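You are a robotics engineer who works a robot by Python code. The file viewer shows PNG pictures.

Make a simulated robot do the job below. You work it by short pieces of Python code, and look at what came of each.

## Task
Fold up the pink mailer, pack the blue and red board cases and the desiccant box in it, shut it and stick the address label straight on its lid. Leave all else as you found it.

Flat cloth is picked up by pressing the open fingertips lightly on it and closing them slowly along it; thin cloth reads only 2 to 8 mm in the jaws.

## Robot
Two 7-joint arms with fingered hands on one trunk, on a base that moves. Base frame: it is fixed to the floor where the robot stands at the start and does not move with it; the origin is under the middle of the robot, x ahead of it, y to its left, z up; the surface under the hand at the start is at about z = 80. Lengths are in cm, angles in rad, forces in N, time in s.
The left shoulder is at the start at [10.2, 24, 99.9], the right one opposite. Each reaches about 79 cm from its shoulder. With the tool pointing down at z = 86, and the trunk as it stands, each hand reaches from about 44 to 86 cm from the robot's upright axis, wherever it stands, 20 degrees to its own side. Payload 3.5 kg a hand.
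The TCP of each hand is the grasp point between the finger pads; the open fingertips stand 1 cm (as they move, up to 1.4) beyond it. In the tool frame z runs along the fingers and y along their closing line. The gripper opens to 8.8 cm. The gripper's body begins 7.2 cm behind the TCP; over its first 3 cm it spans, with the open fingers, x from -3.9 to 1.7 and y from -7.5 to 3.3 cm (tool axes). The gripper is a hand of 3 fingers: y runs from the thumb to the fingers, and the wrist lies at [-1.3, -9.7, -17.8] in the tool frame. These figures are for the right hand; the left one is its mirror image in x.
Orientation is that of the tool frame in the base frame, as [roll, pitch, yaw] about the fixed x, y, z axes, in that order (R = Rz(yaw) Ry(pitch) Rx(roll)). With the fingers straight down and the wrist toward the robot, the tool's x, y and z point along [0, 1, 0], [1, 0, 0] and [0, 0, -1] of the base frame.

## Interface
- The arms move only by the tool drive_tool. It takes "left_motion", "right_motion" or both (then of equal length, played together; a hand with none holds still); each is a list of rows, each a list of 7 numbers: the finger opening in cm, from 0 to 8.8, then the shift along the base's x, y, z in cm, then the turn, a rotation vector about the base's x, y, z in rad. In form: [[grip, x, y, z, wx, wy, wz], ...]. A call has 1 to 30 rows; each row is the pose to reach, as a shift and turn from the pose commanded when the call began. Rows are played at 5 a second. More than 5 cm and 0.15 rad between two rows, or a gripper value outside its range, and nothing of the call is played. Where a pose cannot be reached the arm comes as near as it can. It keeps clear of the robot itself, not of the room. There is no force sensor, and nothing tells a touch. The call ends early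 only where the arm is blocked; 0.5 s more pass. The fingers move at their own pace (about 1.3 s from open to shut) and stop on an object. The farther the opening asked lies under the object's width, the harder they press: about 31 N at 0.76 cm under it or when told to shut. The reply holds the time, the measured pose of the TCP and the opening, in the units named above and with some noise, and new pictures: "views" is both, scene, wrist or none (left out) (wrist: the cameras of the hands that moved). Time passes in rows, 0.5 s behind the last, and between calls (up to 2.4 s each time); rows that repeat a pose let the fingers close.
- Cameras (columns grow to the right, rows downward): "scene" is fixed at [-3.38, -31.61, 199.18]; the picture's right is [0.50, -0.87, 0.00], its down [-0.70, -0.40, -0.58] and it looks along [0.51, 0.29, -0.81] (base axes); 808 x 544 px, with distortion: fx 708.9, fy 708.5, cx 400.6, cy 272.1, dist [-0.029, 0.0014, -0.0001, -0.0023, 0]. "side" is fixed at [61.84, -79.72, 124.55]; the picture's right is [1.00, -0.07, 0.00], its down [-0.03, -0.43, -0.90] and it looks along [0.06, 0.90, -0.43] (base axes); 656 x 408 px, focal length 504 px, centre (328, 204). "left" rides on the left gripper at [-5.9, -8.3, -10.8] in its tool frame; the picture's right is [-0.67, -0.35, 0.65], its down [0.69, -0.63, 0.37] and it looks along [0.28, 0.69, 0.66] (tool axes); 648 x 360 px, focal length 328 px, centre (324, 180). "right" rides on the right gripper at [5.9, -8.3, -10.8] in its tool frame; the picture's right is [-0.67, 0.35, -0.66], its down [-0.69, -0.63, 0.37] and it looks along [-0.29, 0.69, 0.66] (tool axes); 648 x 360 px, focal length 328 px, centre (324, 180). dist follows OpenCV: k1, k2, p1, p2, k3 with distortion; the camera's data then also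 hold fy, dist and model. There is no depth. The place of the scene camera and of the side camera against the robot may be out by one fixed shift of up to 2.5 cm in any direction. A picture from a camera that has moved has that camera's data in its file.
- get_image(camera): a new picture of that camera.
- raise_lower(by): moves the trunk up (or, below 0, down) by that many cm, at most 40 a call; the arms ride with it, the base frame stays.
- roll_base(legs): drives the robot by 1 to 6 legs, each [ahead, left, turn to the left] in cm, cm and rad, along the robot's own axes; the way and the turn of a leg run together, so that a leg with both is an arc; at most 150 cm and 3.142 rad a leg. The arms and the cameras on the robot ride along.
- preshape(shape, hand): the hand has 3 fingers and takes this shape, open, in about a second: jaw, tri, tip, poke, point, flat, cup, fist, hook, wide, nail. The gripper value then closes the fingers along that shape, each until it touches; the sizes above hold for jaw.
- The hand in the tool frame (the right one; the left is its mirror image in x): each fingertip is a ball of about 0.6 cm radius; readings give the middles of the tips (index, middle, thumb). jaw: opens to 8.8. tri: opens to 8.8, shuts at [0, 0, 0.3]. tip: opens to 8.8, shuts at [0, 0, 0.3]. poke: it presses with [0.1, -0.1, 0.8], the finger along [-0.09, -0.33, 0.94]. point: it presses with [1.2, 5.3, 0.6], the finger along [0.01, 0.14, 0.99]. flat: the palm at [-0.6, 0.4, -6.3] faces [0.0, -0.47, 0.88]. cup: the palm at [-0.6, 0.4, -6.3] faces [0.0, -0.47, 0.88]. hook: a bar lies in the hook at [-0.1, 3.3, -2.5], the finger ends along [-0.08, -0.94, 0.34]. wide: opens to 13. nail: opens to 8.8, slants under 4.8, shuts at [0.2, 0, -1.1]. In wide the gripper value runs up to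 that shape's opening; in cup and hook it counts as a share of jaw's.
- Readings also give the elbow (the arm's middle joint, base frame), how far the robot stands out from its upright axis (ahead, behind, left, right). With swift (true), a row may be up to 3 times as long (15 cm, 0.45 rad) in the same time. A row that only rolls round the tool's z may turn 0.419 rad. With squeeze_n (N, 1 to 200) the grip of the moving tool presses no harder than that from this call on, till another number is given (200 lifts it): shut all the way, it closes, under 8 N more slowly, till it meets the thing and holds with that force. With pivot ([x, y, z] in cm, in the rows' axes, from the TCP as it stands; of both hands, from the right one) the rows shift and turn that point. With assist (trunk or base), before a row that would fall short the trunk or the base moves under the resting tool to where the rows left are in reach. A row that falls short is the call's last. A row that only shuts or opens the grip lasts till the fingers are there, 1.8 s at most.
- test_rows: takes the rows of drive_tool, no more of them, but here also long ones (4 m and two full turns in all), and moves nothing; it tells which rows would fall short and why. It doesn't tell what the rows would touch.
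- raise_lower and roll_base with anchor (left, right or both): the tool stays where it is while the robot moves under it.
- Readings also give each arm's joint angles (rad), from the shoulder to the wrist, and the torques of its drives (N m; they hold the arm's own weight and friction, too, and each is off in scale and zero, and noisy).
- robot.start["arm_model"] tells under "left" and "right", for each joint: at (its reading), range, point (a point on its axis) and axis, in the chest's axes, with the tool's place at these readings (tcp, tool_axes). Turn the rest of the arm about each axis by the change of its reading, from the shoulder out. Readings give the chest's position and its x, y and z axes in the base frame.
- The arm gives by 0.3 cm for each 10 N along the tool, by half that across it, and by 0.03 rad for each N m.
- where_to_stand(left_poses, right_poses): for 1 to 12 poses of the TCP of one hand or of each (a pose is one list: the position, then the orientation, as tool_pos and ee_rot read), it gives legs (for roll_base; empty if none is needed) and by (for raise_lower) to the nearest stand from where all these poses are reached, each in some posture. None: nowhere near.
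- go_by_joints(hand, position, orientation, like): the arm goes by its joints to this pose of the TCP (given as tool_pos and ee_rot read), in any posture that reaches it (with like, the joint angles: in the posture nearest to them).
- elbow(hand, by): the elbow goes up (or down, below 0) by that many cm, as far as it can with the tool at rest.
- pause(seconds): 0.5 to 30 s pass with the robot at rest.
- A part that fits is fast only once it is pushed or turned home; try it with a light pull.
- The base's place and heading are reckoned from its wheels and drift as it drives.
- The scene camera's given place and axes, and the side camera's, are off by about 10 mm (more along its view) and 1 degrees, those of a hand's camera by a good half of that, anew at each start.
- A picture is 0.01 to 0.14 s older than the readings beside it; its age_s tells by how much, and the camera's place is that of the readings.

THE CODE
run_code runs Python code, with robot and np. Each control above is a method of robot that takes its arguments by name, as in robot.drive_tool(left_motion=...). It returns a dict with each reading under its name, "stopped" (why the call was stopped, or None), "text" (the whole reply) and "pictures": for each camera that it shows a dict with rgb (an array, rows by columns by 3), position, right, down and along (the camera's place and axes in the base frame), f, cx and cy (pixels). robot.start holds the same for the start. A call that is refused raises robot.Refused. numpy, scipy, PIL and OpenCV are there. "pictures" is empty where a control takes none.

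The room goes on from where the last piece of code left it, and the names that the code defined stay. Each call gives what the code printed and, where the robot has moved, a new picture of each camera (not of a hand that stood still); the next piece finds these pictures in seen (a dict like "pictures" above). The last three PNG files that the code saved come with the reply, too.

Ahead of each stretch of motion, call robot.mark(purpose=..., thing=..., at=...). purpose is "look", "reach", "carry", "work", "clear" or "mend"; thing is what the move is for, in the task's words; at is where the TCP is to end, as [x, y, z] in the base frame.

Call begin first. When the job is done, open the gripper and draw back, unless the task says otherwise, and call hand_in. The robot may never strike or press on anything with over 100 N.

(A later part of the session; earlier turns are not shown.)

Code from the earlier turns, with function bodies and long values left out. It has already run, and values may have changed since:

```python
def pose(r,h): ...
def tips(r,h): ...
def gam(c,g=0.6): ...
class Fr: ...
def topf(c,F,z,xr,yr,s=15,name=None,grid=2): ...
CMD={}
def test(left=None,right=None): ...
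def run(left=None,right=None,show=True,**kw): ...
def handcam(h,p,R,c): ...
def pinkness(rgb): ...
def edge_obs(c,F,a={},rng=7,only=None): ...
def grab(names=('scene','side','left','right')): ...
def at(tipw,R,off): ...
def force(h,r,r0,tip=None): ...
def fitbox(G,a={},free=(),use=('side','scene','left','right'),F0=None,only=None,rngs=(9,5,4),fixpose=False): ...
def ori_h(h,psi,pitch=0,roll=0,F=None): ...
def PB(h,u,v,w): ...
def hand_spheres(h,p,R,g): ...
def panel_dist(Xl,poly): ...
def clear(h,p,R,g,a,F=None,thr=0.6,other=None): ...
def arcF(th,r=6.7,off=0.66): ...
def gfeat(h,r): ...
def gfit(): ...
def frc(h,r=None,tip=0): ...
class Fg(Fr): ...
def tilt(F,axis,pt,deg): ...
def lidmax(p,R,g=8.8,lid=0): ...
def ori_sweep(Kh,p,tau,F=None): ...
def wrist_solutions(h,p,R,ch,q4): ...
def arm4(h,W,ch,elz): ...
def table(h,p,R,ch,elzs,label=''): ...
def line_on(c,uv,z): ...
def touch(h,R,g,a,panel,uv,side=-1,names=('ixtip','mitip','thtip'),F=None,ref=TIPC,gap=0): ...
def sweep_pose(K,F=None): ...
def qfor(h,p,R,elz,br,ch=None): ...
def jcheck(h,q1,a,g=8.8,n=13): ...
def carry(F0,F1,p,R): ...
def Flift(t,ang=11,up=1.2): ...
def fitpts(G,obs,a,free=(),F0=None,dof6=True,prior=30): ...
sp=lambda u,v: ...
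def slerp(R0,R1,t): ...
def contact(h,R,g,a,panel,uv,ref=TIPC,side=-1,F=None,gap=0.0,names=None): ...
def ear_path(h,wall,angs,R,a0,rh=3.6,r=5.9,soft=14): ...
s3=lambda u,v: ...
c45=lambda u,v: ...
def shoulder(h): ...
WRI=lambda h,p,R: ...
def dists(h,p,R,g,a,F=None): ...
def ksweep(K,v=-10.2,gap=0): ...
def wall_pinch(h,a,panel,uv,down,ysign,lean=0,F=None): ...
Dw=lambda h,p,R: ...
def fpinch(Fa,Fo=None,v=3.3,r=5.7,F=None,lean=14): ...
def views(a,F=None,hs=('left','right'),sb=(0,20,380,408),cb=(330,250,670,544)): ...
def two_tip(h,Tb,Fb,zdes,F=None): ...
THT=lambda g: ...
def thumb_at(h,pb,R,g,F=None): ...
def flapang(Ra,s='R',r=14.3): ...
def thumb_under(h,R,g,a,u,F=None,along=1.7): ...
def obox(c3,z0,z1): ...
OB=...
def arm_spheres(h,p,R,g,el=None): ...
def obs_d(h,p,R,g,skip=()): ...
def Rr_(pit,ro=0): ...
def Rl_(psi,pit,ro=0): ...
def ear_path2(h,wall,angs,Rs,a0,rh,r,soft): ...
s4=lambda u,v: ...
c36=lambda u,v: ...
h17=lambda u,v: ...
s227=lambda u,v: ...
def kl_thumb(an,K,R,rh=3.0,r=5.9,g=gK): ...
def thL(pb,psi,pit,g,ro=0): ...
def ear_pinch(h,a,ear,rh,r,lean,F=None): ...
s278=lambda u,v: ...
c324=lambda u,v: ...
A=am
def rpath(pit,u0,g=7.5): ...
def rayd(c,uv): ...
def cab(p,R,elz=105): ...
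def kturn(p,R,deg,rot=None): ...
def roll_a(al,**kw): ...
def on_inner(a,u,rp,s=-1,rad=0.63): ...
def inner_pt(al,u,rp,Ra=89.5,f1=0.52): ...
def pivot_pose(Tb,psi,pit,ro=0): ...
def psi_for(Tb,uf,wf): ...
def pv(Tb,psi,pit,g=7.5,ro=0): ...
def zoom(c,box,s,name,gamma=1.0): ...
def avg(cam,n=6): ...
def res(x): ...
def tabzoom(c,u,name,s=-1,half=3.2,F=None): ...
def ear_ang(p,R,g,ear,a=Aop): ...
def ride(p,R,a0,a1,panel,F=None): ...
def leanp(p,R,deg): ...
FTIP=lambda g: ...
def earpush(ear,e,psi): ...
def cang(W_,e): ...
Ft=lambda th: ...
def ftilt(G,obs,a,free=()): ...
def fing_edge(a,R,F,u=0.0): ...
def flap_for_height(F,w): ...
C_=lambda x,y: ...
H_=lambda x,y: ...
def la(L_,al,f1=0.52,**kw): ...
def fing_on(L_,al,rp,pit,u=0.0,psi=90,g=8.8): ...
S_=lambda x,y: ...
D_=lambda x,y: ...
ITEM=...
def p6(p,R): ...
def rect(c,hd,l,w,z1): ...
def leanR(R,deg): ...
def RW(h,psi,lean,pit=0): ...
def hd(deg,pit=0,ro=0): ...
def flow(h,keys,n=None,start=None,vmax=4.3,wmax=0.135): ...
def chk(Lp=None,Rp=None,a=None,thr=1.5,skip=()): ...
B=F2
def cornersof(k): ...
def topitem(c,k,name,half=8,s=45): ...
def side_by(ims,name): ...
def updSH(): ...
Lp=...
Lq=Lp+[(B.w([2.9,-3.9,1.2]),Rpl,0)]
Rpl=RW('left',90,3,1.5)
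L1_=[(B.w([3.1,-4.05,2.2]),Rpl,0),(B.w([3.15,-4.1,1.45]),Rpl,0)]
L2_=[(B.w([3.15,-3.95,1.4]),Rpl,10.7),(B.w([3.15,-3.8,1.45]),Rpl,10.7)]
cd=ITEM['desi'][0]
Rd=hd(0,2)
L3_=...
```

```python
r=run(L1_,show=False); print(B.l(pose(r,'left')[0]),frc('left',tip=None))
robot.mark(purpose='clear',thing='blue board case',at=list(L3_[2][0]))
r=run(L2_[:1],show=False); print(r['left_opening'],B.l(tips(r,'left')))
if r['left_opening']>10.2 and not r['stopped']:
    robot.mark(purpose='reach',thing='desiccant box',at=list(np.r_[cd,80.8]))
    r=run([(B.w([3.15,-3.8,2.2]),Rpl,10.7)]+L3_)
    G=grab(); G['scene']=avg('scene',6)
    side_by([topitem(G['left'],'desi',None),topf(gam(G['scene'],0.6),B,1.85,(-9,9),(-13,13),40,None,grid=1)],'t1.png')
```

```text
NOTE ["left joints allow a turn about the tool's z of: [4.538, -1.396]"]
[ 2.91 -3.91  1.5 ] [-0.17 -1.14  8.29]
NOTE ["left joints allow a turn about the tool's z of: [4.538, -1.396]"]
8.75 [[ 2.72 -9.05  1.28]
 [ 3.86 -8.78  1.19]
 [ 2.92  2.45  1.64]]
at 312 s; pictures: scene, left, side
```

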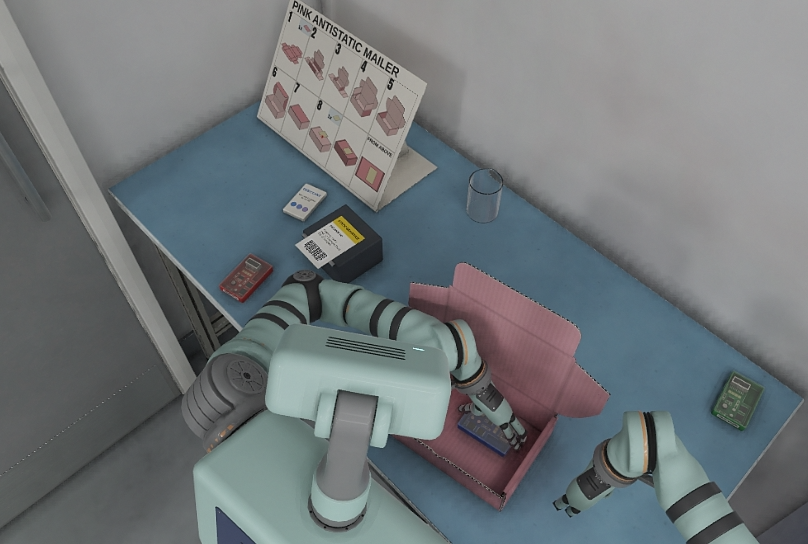

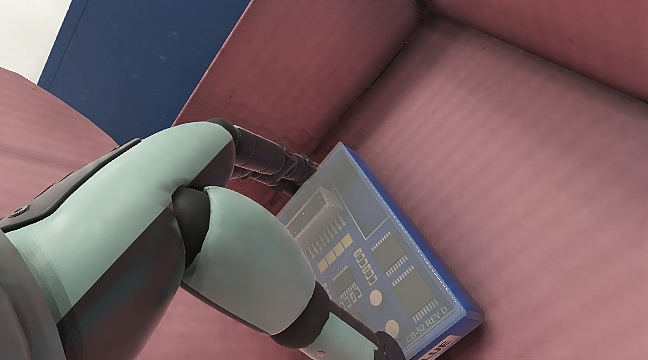

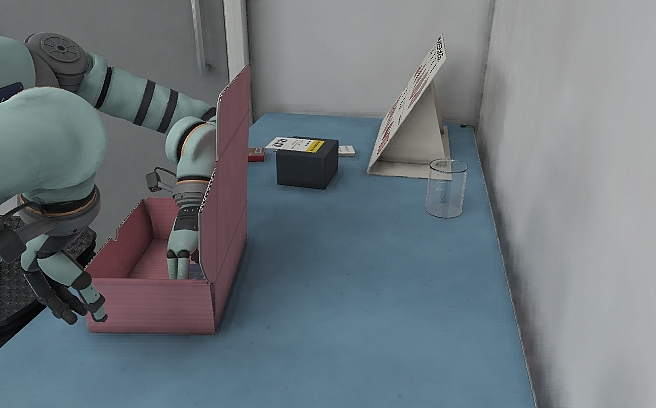

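```python
r_=robot.get_image(camera='left'); print({k:v for k,v in r_.items() if k not in('pictures',)})
zoom(r_['pictures']['left'],(160,60,520,360),3,'t1.png',0.7)
```

```text
{'stopped': None, 'text': 'taken', 'taken': ''}
at 312 s; pictures: t1.png
```

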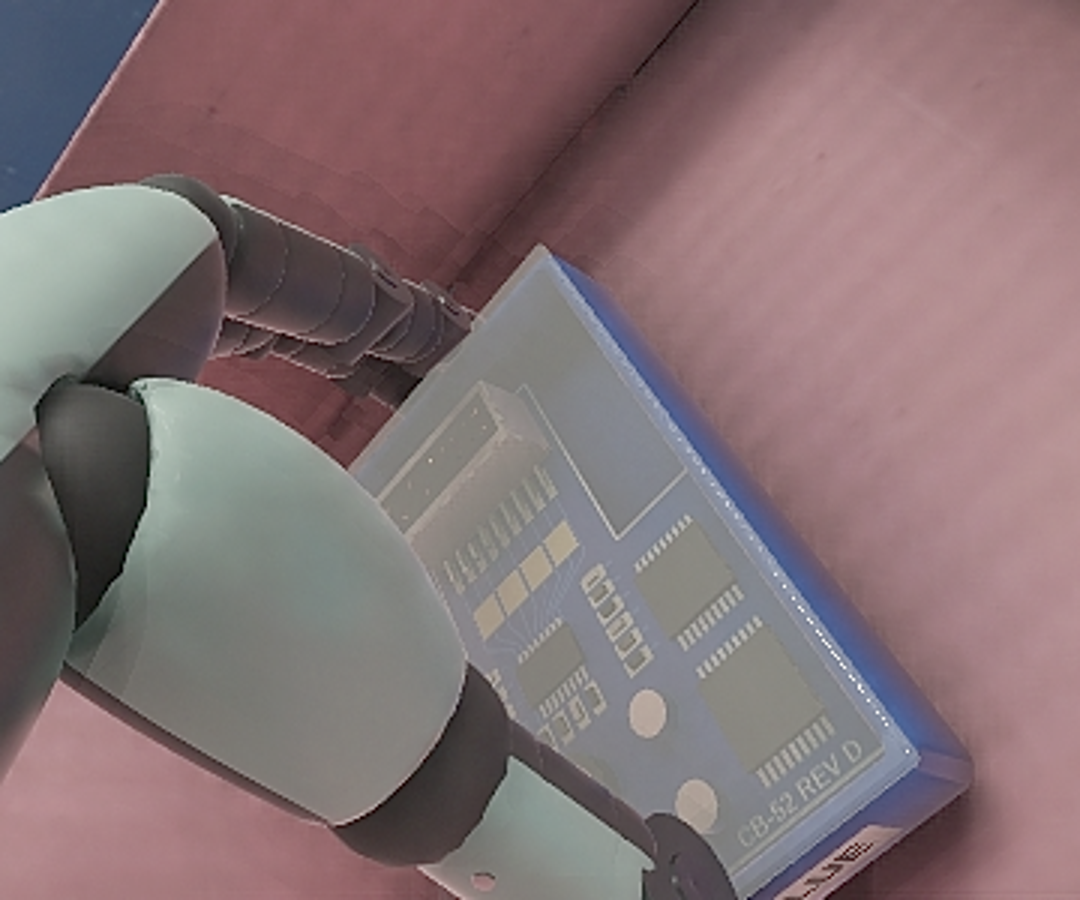

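```python
robot.mark(purpose='clear',thing='blue board case',at=list(L3_[2][0]))
r=run([(CMD['left'][0],CMD['left'][1],11.1)],squeeze_n=200)
print(frc('left',tip=None))
```

```text
NOTE ["left joints allow a turn about the tool's z of: [4.538, -1.396]"]
t 312.9 stopped None
left wide tcp [ 2.98 -3.82  1.29] err(B) [-0.17  0.13 -0.11] rot [0.55 0.08 0.21] open 11.26
   tips [[2.46, -10.05, 2.0], [3.87, -9.9, 1.85], [3.0, 2.4, 1.83]] tool [[-0.5, 6.23, -0.63], [0.9, 6.09, -0.41], [0.07, -6.21, -0.64]]
   q [1.159, 0.672, -0.956, 2.066, 1.536, -1.367, 0.335] tau [11.51, 2.83, 6.02, 2.16, 0.11, 0.3, 0.03] elb [47.12, 18.16, 93.03]
right jaw tcp [ -1.81 -22.54  10.85] err(B) [ 0.16 -0.15 -0.27] rot [ 0.11  0.26 -0.02] open 2.89
   tips [[-3.58, -22.23, 9.69], [-2.96, -20.86, 10.06], [0.13, -23.48, 11.33]] tool [[0.6, 2.0, 0.48], [-0.95, 1.94, 0.35], [0.01, -2.2, 0.21]]
   q [1.424, 1.477, -0.998, 2.286, -1.614, 1.737, 0.93] tau [7.61, 4.83, 5.75, -1.11, 0.2, 0.02, -0.02] elb [24.29, -63.63, 110.92]
[-0.45 -0.5  -0.53]
at 313 s; pictures: scene, left, side
```

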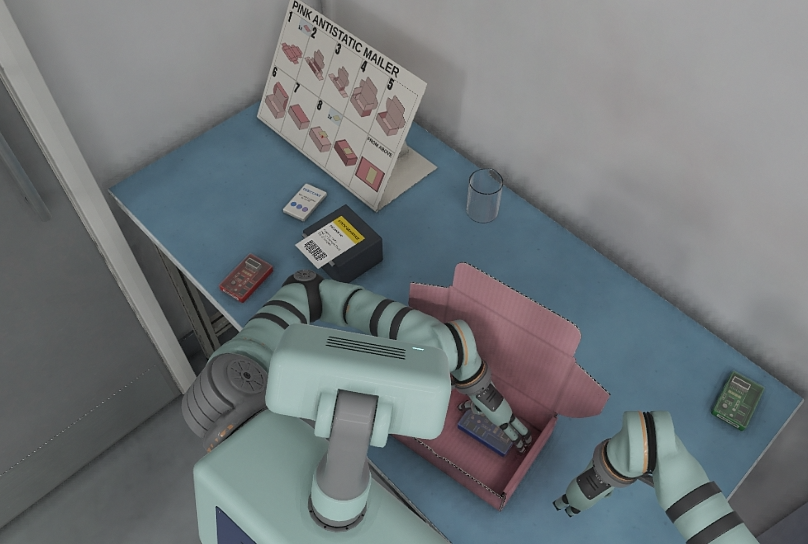

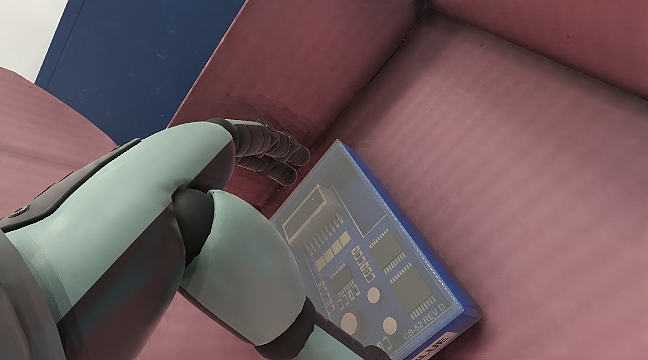

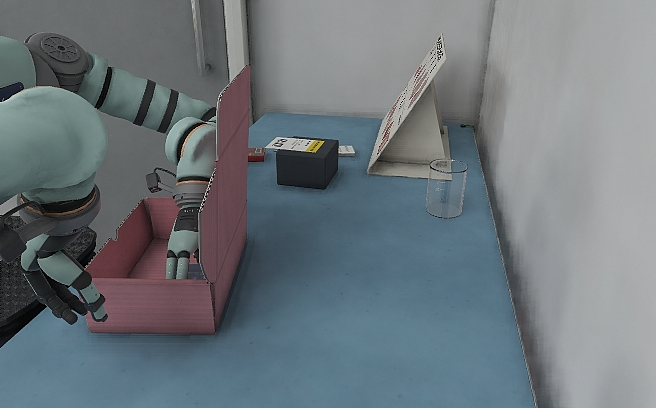

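```python
L3_=flow('left',[(B.w([2.9,-3.3,6]),RW('left',90,5,1.5),11.1),(B.w([2.2,-2.3,10.5]),RW('left',90,6,1),None),(B.w([1.5,4,13]),RW('left',90,6,1),None),([48,10,94],hd(-78),None),([58,27,94],hd(-38),None),([69,37.5,91.5],hd(-6,1),None),(np.r_[cd-[0.3,0],84.0],Rd,None)])
L3_=[(p,R,11.1 if i<14 else 10.4) for i,(p,R,g) in enumerate(L3_)]
robot.mark(purpose='reach',thing='desiccant box',at=list(np.r_[cd,80.8]))
r=run(L3_)
G=grab(); G['scene']=avg('scene',6)
side_by([topitem(G['left'],'desi',None),topf(gam(G['scene'],0.6),B,1.85,(-9,9),(-13,13),40,None,grid=1)],'t1.png')
```

```text
NOTE ["left joints allow a turn about the tool's z of: [0.873, -2.094]"]
t 317.7 stopped None
left wide tcp [23.14 57.5   3.73] err(B) [-0.01  0.3  -0.16] rot [0.05 0.66 0.01] open 10.38
   tips [[28.86, 57.58, 4.18], [28.8, 59.06, 4.02], [17.38, 56.89, 3.94]] tool [[-0.51, 5.71, -0.32], [0.97, 5.79, -0.15], [-0.02, -5.79, -0.35]]
   q [0.59, 1.405, -0.236, 1.21, 1.672, -1.084, 0.321] tau [7.23, 13.77, 6.42, 1.14, 0.12, 0.36, 0.05] elb [34.35, 38.02, 101.68]
right jaw tcp [ -1.92 -22.43  11.03] err(B) [ 0.04 -0.05 -0.09] rot [ 0.02  0.18 -0.03] open 2.89
   tips [[-3.69, -22.12, 9.87], [-3.07, -20.75, 10.24], [0.02, -23.38, 11.52]] tool [[0.6, 2.0, 0.48], [-0.95, 1.94, 0.35], [0.01, -2.2, 0.21]]
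   q [1.429, 1.48, -0.993, 2.288, -1.611, 1.74, 0.93] tau [7.46, 4.78, 5.85, -1.68, 0.17, 0.05, 0.01] elb [24.29, -63.71, 110.84]
at 318 s; pictures: scene, left, side, t1.png
```

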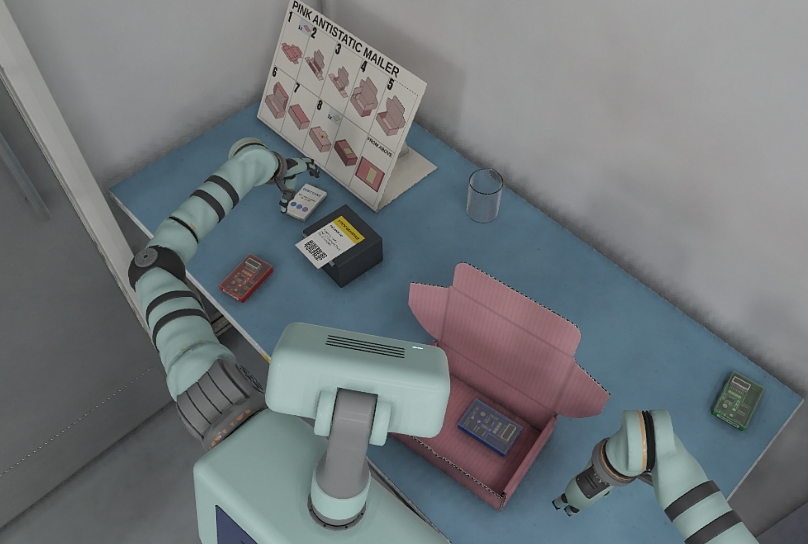

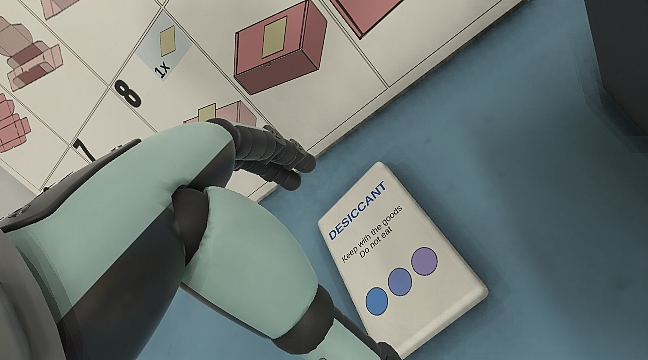

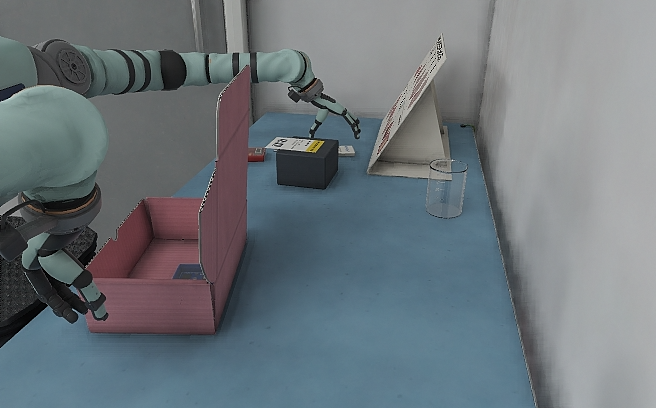

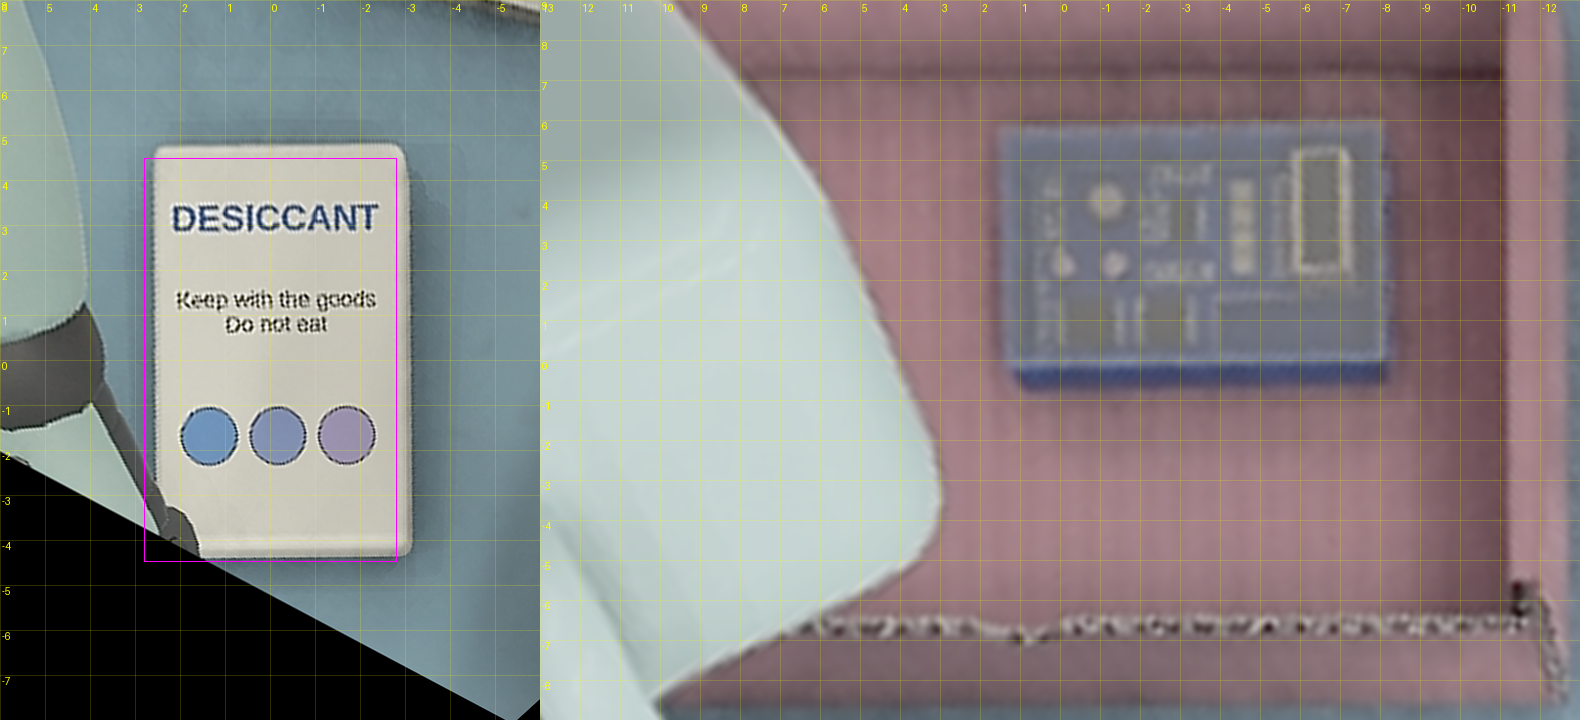

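```python
Fi=Fr(np.array([74.0,38.35,80.0]),0.0)
Rd=hd(0,2.5); pg=Fi.w([0.05,-0.4,0.9])
r=run([(pg+[0,0,1.3],Rd,10.4),(pg,Rd,10.4),(pg,Rd,10.4)],show=False); print(Fi.l(tips(r,'left')),Fi.l(pose(r,'left')[0]),frc('left',tip=None))
r=run([(pg,Rd,0.0)],squeeze_n=11)
print(Fi.l(tips(r,'left')),frc('left',tip=None))
```

```text
NOTE ["left joints allow a turn about the tool's z of: [0.698, -1.92]"]
[[ 5.8  -0.77  1.16]
 [ 5.88  0.71  0.99]
 [-5.7  -0.28  0.81]] [ 0.1  -0.26  0.65] [-0.42  0.03  0.15]
NOTE ["left joints allow a turn about the tool's z of: [0.698, -1.92]"]
t 320.4 stopped None
left wide tcp [23.86 56.9   0.65] err(B) [-0.04  0.18 -0.14] rot [-0.13  0.68  0.07] open 8.96
   tips [[28.77, 56.94, 0.62], [28.66, 58.36, 0.45], [18.8, 56.41, 0.36]] tool [[-0.47, 4.88, 0.19], [0.96, 4.91, 0.36], [0.03, -5.1, 0.13]]
   q [0.6, 1.337, -0.26, 1.176, 1.604, -1.025, 0.297] tau [7.69, 12.28, 5.52, 0.95, 0.14, 0.33, 0.0] elb [34.59, 37.11, 99.35]
right jaw tcp [ -1.93 -22.44  11.01] err(B) [ 0.04 -0.06 -0.11] rot [ 0.06  0.28 -0.07] open 2.89
   tips [[-3.7, -22.13, 9.85], [-3.08, -20.76, 10.22], [0.01, -23.39, 11.49]] tool [[0.6, 2.0, 0.48], [-0.95, 1.94, 0.35], [0.01, -2.2, 0.21]]
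   q [1.429, 1.478, -0.995, 2.286, -1.613, 1.74, 0.93] tau [8.0, 4.9, 5.51, -1.28, 0.13, 0.01, 0.0] elb [24.07, -63.86, 110.74]
[[ 4.91 -0.68  0.72]
 [ 4.95  0.75  0.55]
 [-5.06 -0.2   0.47]] [-1.81  0.    2.81]
at 320 s; pictures: scene, left, side
```

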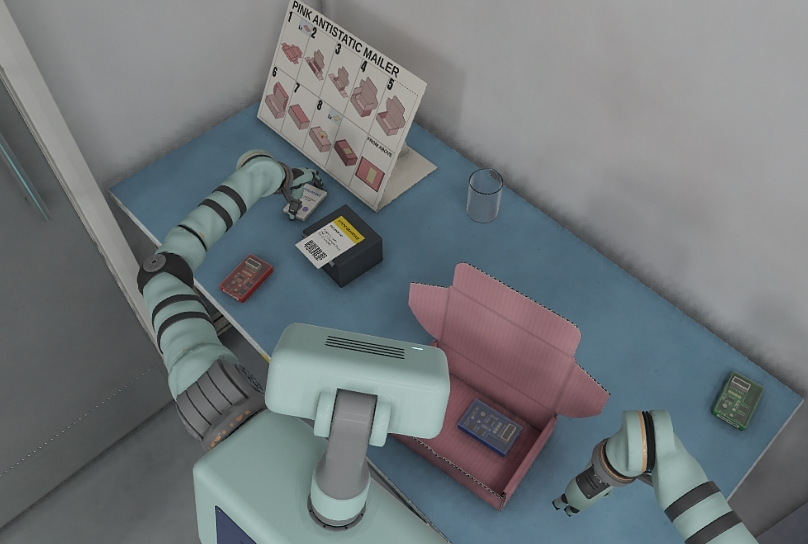

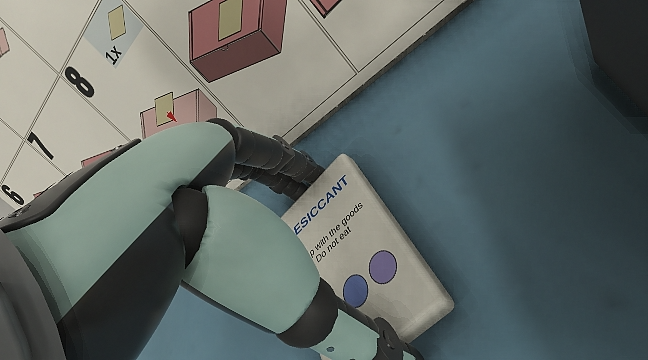

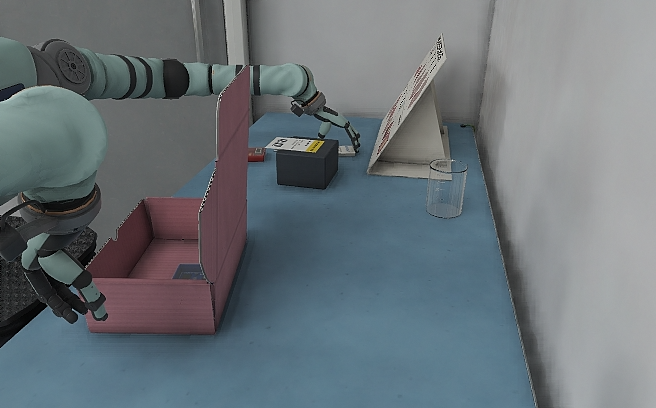

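```python
robot.mark(purpose='carry',thing='desiccant box',at=list(B.w([-3.3,-3.4,1.1])))
r=run([(pg+[0,0,0.35],Rd,0),(pg+[0,0,1.0],Rd,0),(pg+[-0.2,0,2.3],Rd,0)])
print(Fi.l(tips(r,'left')),frc('left',tip=None))
c=avg('side',5); zoom(c,(300,100,380,170),12,'t1.png',0.7)
```

```text
NOTE ["left joints allow a turn about the tool's z of: [0.873, -2.094]"]
t 321.5 stopped None
left wide tcp [23.6  56.87  2.93] err(B) [-0.11  0.17 -0.16] rot [-0.12  0.62  0.01] open 8.85
   tips [[28.6, 56.88, 2.93], [28.39, 58.33, 2.73], [18.66, 56.39, 2.61]] tool [[-0.51, 4.98, 0.16], [0.96, 4.91, 0.36], [0.02, -4.97, 0.16]]
   q [0.593, 1.384, -0.244, 1.218, 1.635, -1.059, 0.335] tau [8.25, 12.9, 6.73, 0.92, 0.17, 0.34, -0.02] elb [34.31, 37.66, 100.99]
right jaw tcp [ -1.91 -22.44  11.01] err(B) [ 0.06 -0.05 -0.11] rot [ 0.06  0.28 -0.07] open 2.89
   tips [[-3.68, -22.13, 9.85], [-3.06, -20.75, 10.22], [0.03, -23.39, 11.49]] tool [[0.6, 2.0, 0.48], [-0.95, 1.94, 0.35], [0.01, -2.2, 0.21]]
   q [1.429, 1.478, -0.995, 2.288, -1.613, 1.74, 0.93] tau [7.91, 4.72, 5.59, -1.73, 0.24, 0.05, 0.0] elb [24.07, -63.86, 110.74]
[[ 4.74 -0.73  3.04]
 [ 4.68  0.74  2.84]
 [-5.2  -0.2   2.72]] [-0.49  0.2   0.4 ]
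at 321 s; pictures: scene, left, side, t1.png
```

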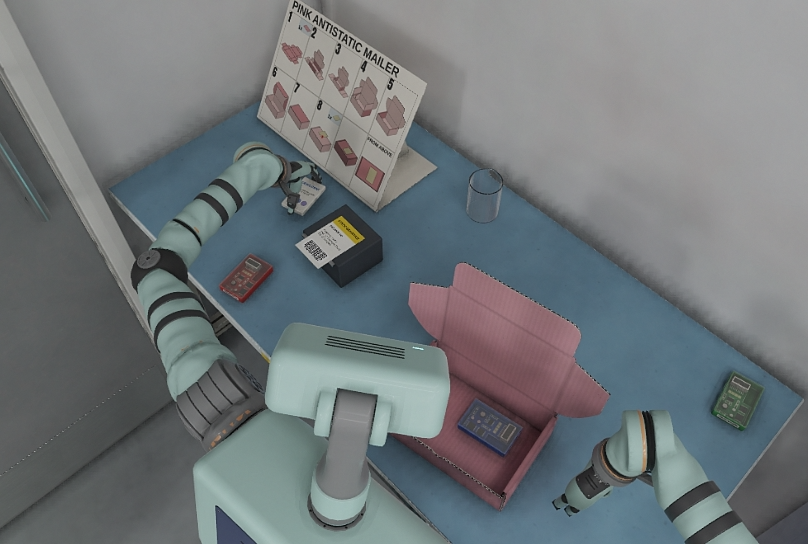

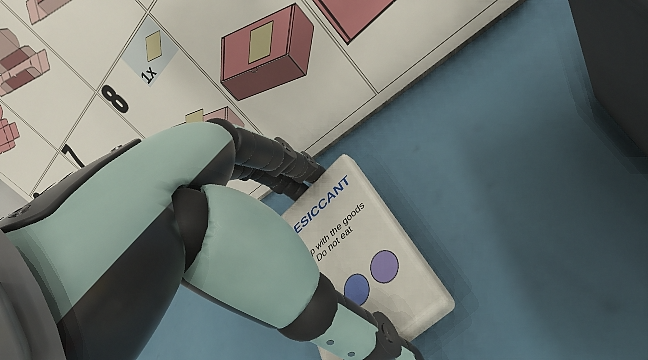

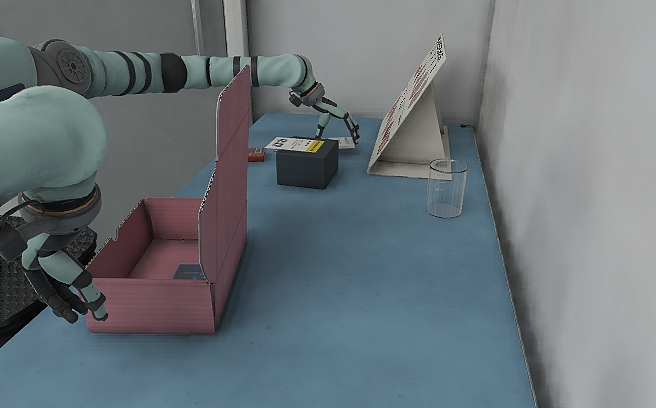

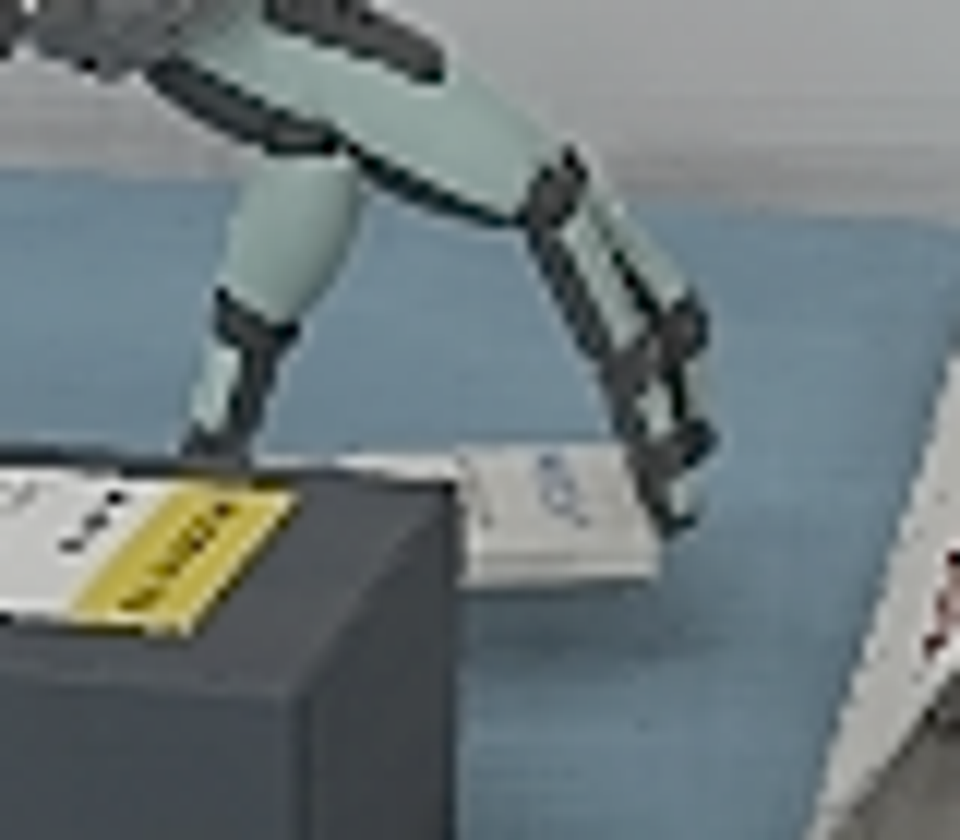

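```python
Rpl=RW('left',90,0,1.8)
Lp=flow('left',[([72,38,90.5],hd(-3,2),0),([66,35,93.5],hd(-16,2),0),([57,25,94],hd(-44,2),0),([48,10,94],hd(-80,2),0),(B.w([0.5,3,13.3]),RW('left',90,3,2),0),(B.w([-2.6,-2.8,10.5]),Rpl,0),(B.w([-3.3,-3.6,4]),Rpl,0)])
Lp+=[(B.w([-3.35,-3.65,2.0]),Rpl,0),(B.w([-3.35,-3.65,1.15]),Rpl,0)]
chk([(p,R,9.0) for p,R,g in Lp],skip=('blue','desi'),thr=2); t_=test(Lp)
if t_['text'].startswith('every row'):
    r=run(Lp); print(frc('left',tip=None))
```

```text
0 L [23.4 56.7  6. ] Dw51 [] 
1 L [22.2 56.6  9.8] Dw50 [] 
2 L [19.6 55.5 12.2] Dw49 [] 
3 L [16.2 52.9 13.4] Dw46 [] 
4 L [13.7 50.4 13.6] Dw43 [] 
5 L [11.6 47.5 13.8] Dw41 [] 
6 L [ 9.6 44.4 13.9] Dw39 [] 
7 L [ 7.8 41.3 13.9] Dw37 [] 
8 L [ 5.9 38.2 13.9] Dw35 [] 
9 L [ 4.  35.  13.9] Dw33 [] 
10 L [ 2.4 31.7 13.9] Dw31 [] 
11 L [ 1.2 28.3 13.9] Dw29 [] 
12 L [ 0.7 24.7 13.9] Dw28 [] 
13 L [ 0.6 20.6 13.9] Dw27 [] 
14 L [ 0.7 16.3 13.8] Dw27 [] 
15 L [ 0.8 11.9 13.7] Dw27 [] 
16 L [ 0.8  7.6 13.5] Dw28 [] 
17 L [ 0.6  3.7 13.3] Dw29 [] 
18 L [-0.9 -0.3 12.4] Dw30 [] 
19 L [-2.7 -2.9 10.3] Dw30 [] 
20 L [-3.2 -3.5  6.5] Dw30 [] 
21 L [-3.3 -3.6  4. ] Dw30 ['R2:ix1 1.91'] 
22 L [-3.4 -3.6  2. ] Dw31 ['table:thtip 1.08', 'base:thtip 0.90', 'R2:mi1 1.86'] 
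23 L [-3.4 -3.6  1.2] Dw31 ['table:thtip 0.23', 'base:thtip 0.05', 'R2:mi1 1.86'] 
every row is in reach
left fingertips at the last pose, as now bent (base frame): [[39.7, -24.1, 81.0], [41.1, -24.1, 80.9], [41.2, -14.2, 80.9]]
NOTE ["left joints allow a turn about the tool's z of: [4.712, -1.222]"]
t 326.9 stopped None
left wide tcp [-3.3  -3.83  1.1 ] err(B) [ 0.05 -0.18 -0.05] rot [ 0.28 -0.11  0.24] open 8.32
   tips [[-3.73, -8.62, 0.94], [-2.32, -8.55, 0.89], [-3.3, 1.14, 0.81]] tool [[-0.45, 4.79, 0.29], [0.96, 4.72, 0.34], [0.02, -4.97, 0.16]]
   q [1.166, 0.693, -1.051, 2.246, 1.45, -1.346, 0.545] tau [8.63, 2.96, 4.41, 1.52, 0.13, -0.03, -0.06] elb [47.31, 18.37, 93.39]
right jaw tcp [ -2.05 -22.4   10.92] err(B) [-0.09 -0.02 -0.2 ] rot [ 0.11  0.26 -0.02] open 2.89
   tips [[-3.83, -22.1, 9.76], [-3.2, -20.72, 10.13], [-0.11, -23.35, 11.4]] tool [[0.6, 2.0, 0.48], [-0.95, 1.94, 0.35], [0.01, -2.2, 0.21]]
   q [1.426, 1.477, -0.998, 2.286, -1.614, 1.737, 0.93] tau [7.55, 4.59, 5.52, -1.53, 0.14, 0.09, -0.06] elb [24.16, -63.69, 111.02]
[ 0.06 -0.33  3.97]
at 327 s; pictures: scene, left, side
```

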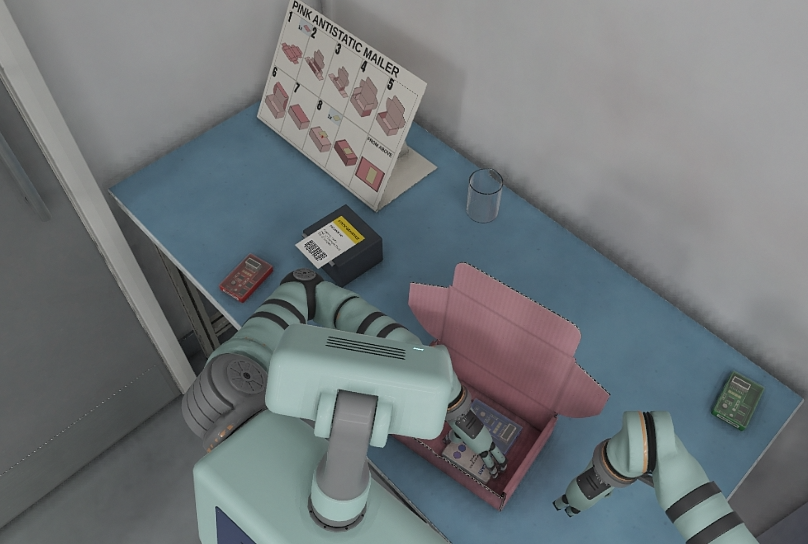

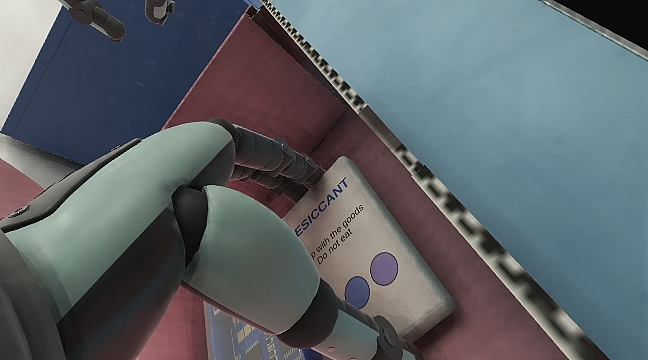

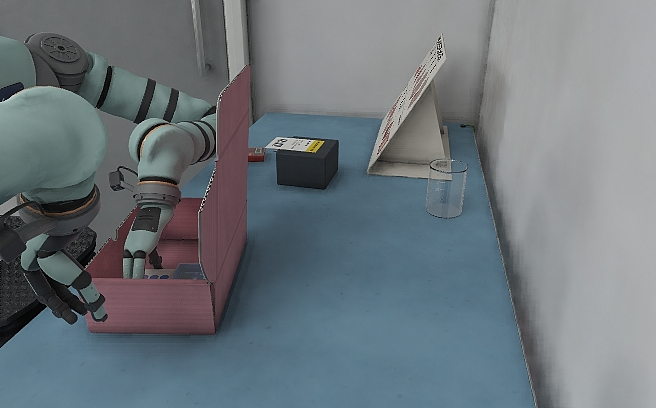

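```python
robot.mark(purpose='clear',thing='desiccant box',at=list(B.w([-2.6,-2.8,10.5])))
r=run([(CMD['left'][0],CMD['left'][1],10.4)],show=False,squeeze_n=200); print(r['left_opening'],B.l(tips(r,'left')))
ITEM['red']=(np.array([51.3,36.6]),-2.5,9.65,5.9,81.55); OB['red']=rect(*ITEM['red']); OB.pop('blue',None); OB.pop('desi',None)
cr=ITEM['red'][0]; Rr0=hd(-92.5,1)
Lp=flow('left',[(B.w([-3.2,-3.4,6]),Rpl,None),(B.w([-2.4,-2.2,10.8]),Rpl,None),(B.w([0.8,4,12.5]),None,None),([48.5,12,92.5],hd(-93,1),None),([50.8,31,91],Rr0,None),(np.r_[cr-[0,0.3],84.5],Rr0,None)])
Lp=[(p,R,10.4 if i<6 else 7.6) for i,(p,R,g) in enumerate(Lp)]
chk(Lp,skip=('red',),thr=1.2); t_=test(Lp)
if t_['text'].startswith('every row') and r['left_opening']>9.9:
    robot.mark(purpose='reach',thing='red board case',at=list(np.r_[cr,81]))
    r=run(Lp); G=grab(); G['scene']=avg('scene',6)
    side_by([topitem(G['left'],'red',None),topf(gam(G['scene'],0.6),B,1.3,(-9,9),(-13,13),40,None,grid=1)],'t1.png')
```

```text
NOTE ["left joints allow a turn about the tool's z of: [4.712, -1.222]"]
10.41 [[-3.62 -9.5   1.32]
 [-2.12 -9.47  1.34]
 [-3.24  2.13  1.18]]
0 L [-3.3 -3.6  3.7] Dw30 [] 
1 L [-3.  -3.1  8.2] Dw30 [] 
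2 L [-2.  -1.5 11.3] Dw30 [] 
3 L [ 0.3  2.4 12.4] Dw30 [] 
4 L [ 1.1  6.4 12.5] Dw30 [] 
5 L [ 1.3 10.6 12.5] Dw29 [] 
6 L [ 1.3 14.9 12.5] Dw29 [] 
7 L [ 1.2 19.3 12.5] Dw29 [] 
8 L [ 1.1 23.7 12.4] Dw30 [] 
9 L [ 1.1 28.1 12.4] Dw32 [] 
10 L [ 1.2 32.5 12.3] Dw34 [] 
11 L [ 1.3 37.1 12.1] Dw36 [] 
12 L [ 1.4 41.6 11.7] Dw39 [] 
13 L [ 1.5 45.6 11.2] Dw42 [] 
14 L [ 1.5 48.9 10.1] Dw45 [] 
15 L [ 1.5 51.6  6.5] Dw47 [] 
16 L [ 1.4 52.8  4.4] Dw48 [] 
every row is in reach
left fingertips at the last pose, as now bent (base frame): [[50.5, 30.7, 84.6], [52.0, 30.6, 84.6], [51.5, 42.3, 84.6]]
NOTE ["left joints allow a turn about the tool's z of: [0.175, -3.316]"]
t 333.2 stopped None
left wide tcp [ 1.38 52.93  4.19] err(B) [-0.06  0.17 -0.2 ] rot [0.39 0.14 0.21] open 7.36
   tips [[1.15, 48.57, 3.94], [2.63, 48.64, 3.98], [1.07, 57.35, 3.89]] tool [[-0.5, 4.33, 0.3], [0.98, 4.36, 0.26], [-0.04, -4.44, 0.25]]
   q [-0.105, 1.428, 0.379, 1.407, 2.772, -2.026, -0.983] tau [3.24, 13.04, 6.24, 0.38, 0.37, 0.11, 0.04] elb [24.41, 41.02, 102.3]
right jaw tcp [ -2.04 -22.41  10.85] err(B) [-0.08 -0.03 -0.27] rot [ 0.06  0.28 -0.07] open 2.89
   tips [[-3.82, -22.1, 9.69], [-3.19, -20.73, 10.06], [-0.1, -23.36, 11.33]] tool [[0.6, 2.0, 0.48], [-0.95, 1.94, 0.35], [0.01, -2.2, 0.21]]
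   q [1.426, 1.475, -1.0, 2.283, -1.616, 1.737, 0.929] tau [7.97, 4.73, 5.76, -1.5, 0.12, 0.05, -0.06] elb [24.16, -63.69, 111.02]
at 333 s; pictures: scene, left, side, t1.png
```

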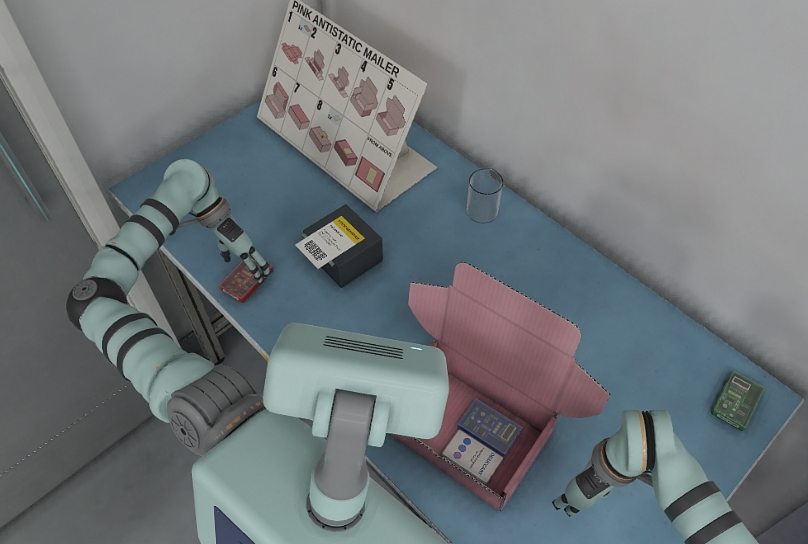

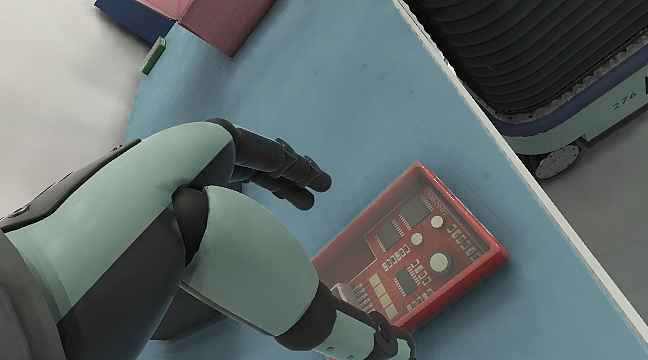

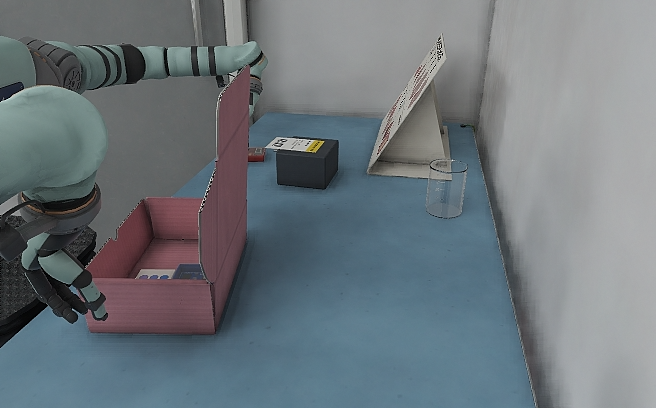

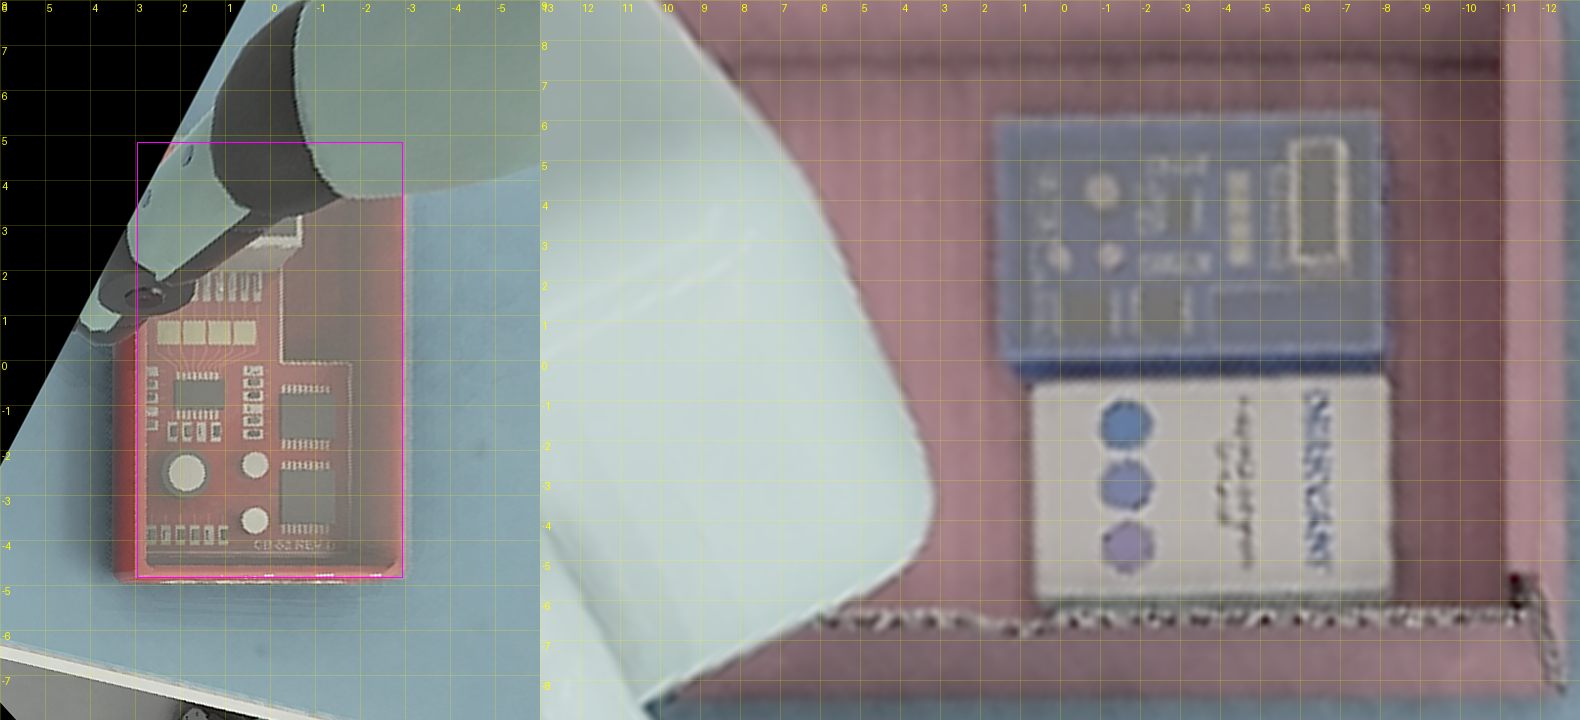

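```python
Fi=Fr(np.r_[cr,80.0],np.radians(-2.5)); pg=Fi.w([-0.15,-0.15,1.25])
Lp=[(pg+[0,0,1.2],Rr0,7.6),(pg,Rr0,7.6),(pg,Rr0,0)]
t_=test(Lp)
if t_['text'].startswith('every row'):
    r=run(Lp,squeeze_n=18); print(Fi.l(tips(r,'left')),frc('left',tip=None))
```

```text
every row is in reach
left fingertips at the last pose, as now bent (base frame): [[50.4, 32.2, 80.8], [51.9, 32.2, 80.8], [51.2, 41.0, 80.8]]
NOTE ["left joints allow a turn about the tool's z of: [0.349, -3.84]"]
t 336.2 stopped None
left wide tcp [ 1.16 53.08  0.86] err(B) [-0.11  0.17 -0.28] rot [0.49 0.26 0.21] open 5.19
   tips [[0.86, 49.68, 0.6], [2.34, 49.8, 0.55], [0.93, 56.36, 0.62]] tool [[-0.51, 3.37, 0.29], [0.98, 3.34, 0.34], [-0.02, -3.29, 0.21]]
   q [-0.063, 1.365, 0.321, 1.386, 2.693, -2.004, -1.031] tau [2.42, 12.18, 6.57, 1.26, 0.42, 0.16, 0.05] elb [24.22, 40.81, 100.07]
right jaw tcp [ -2.01 -22.4   10.84] err(B) [-0.05 -0.02 -0.28] rot [ 0.06  0.28 -0.07] open 2.89
   tips [[-3.79, -22.09, 9.68], [-3.16, -20.71, 10.05], [-0.07, -23.35, 11.32]] tool [[0.6, 2.0, 0.48], [-0.95, 1.94, 0.35], [0.01, -2.2, 0.21]]
   q [1.426, 1.475, -1.0, 2.283, -1.616, 1.737, 0.929] tau [8.0, 5.02, 5.63, -1.31, 0.19, 0.05, -0.02] elb [24.16, -63.69, 111.02]
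[[-0.75 -3.35  0.71]
 [ 0.74 -3.31  0.65]
 [-0.28  3.32  0.73]] [0.13 0.71 0.99]
at 336 s; pictures: scene, left, side
```

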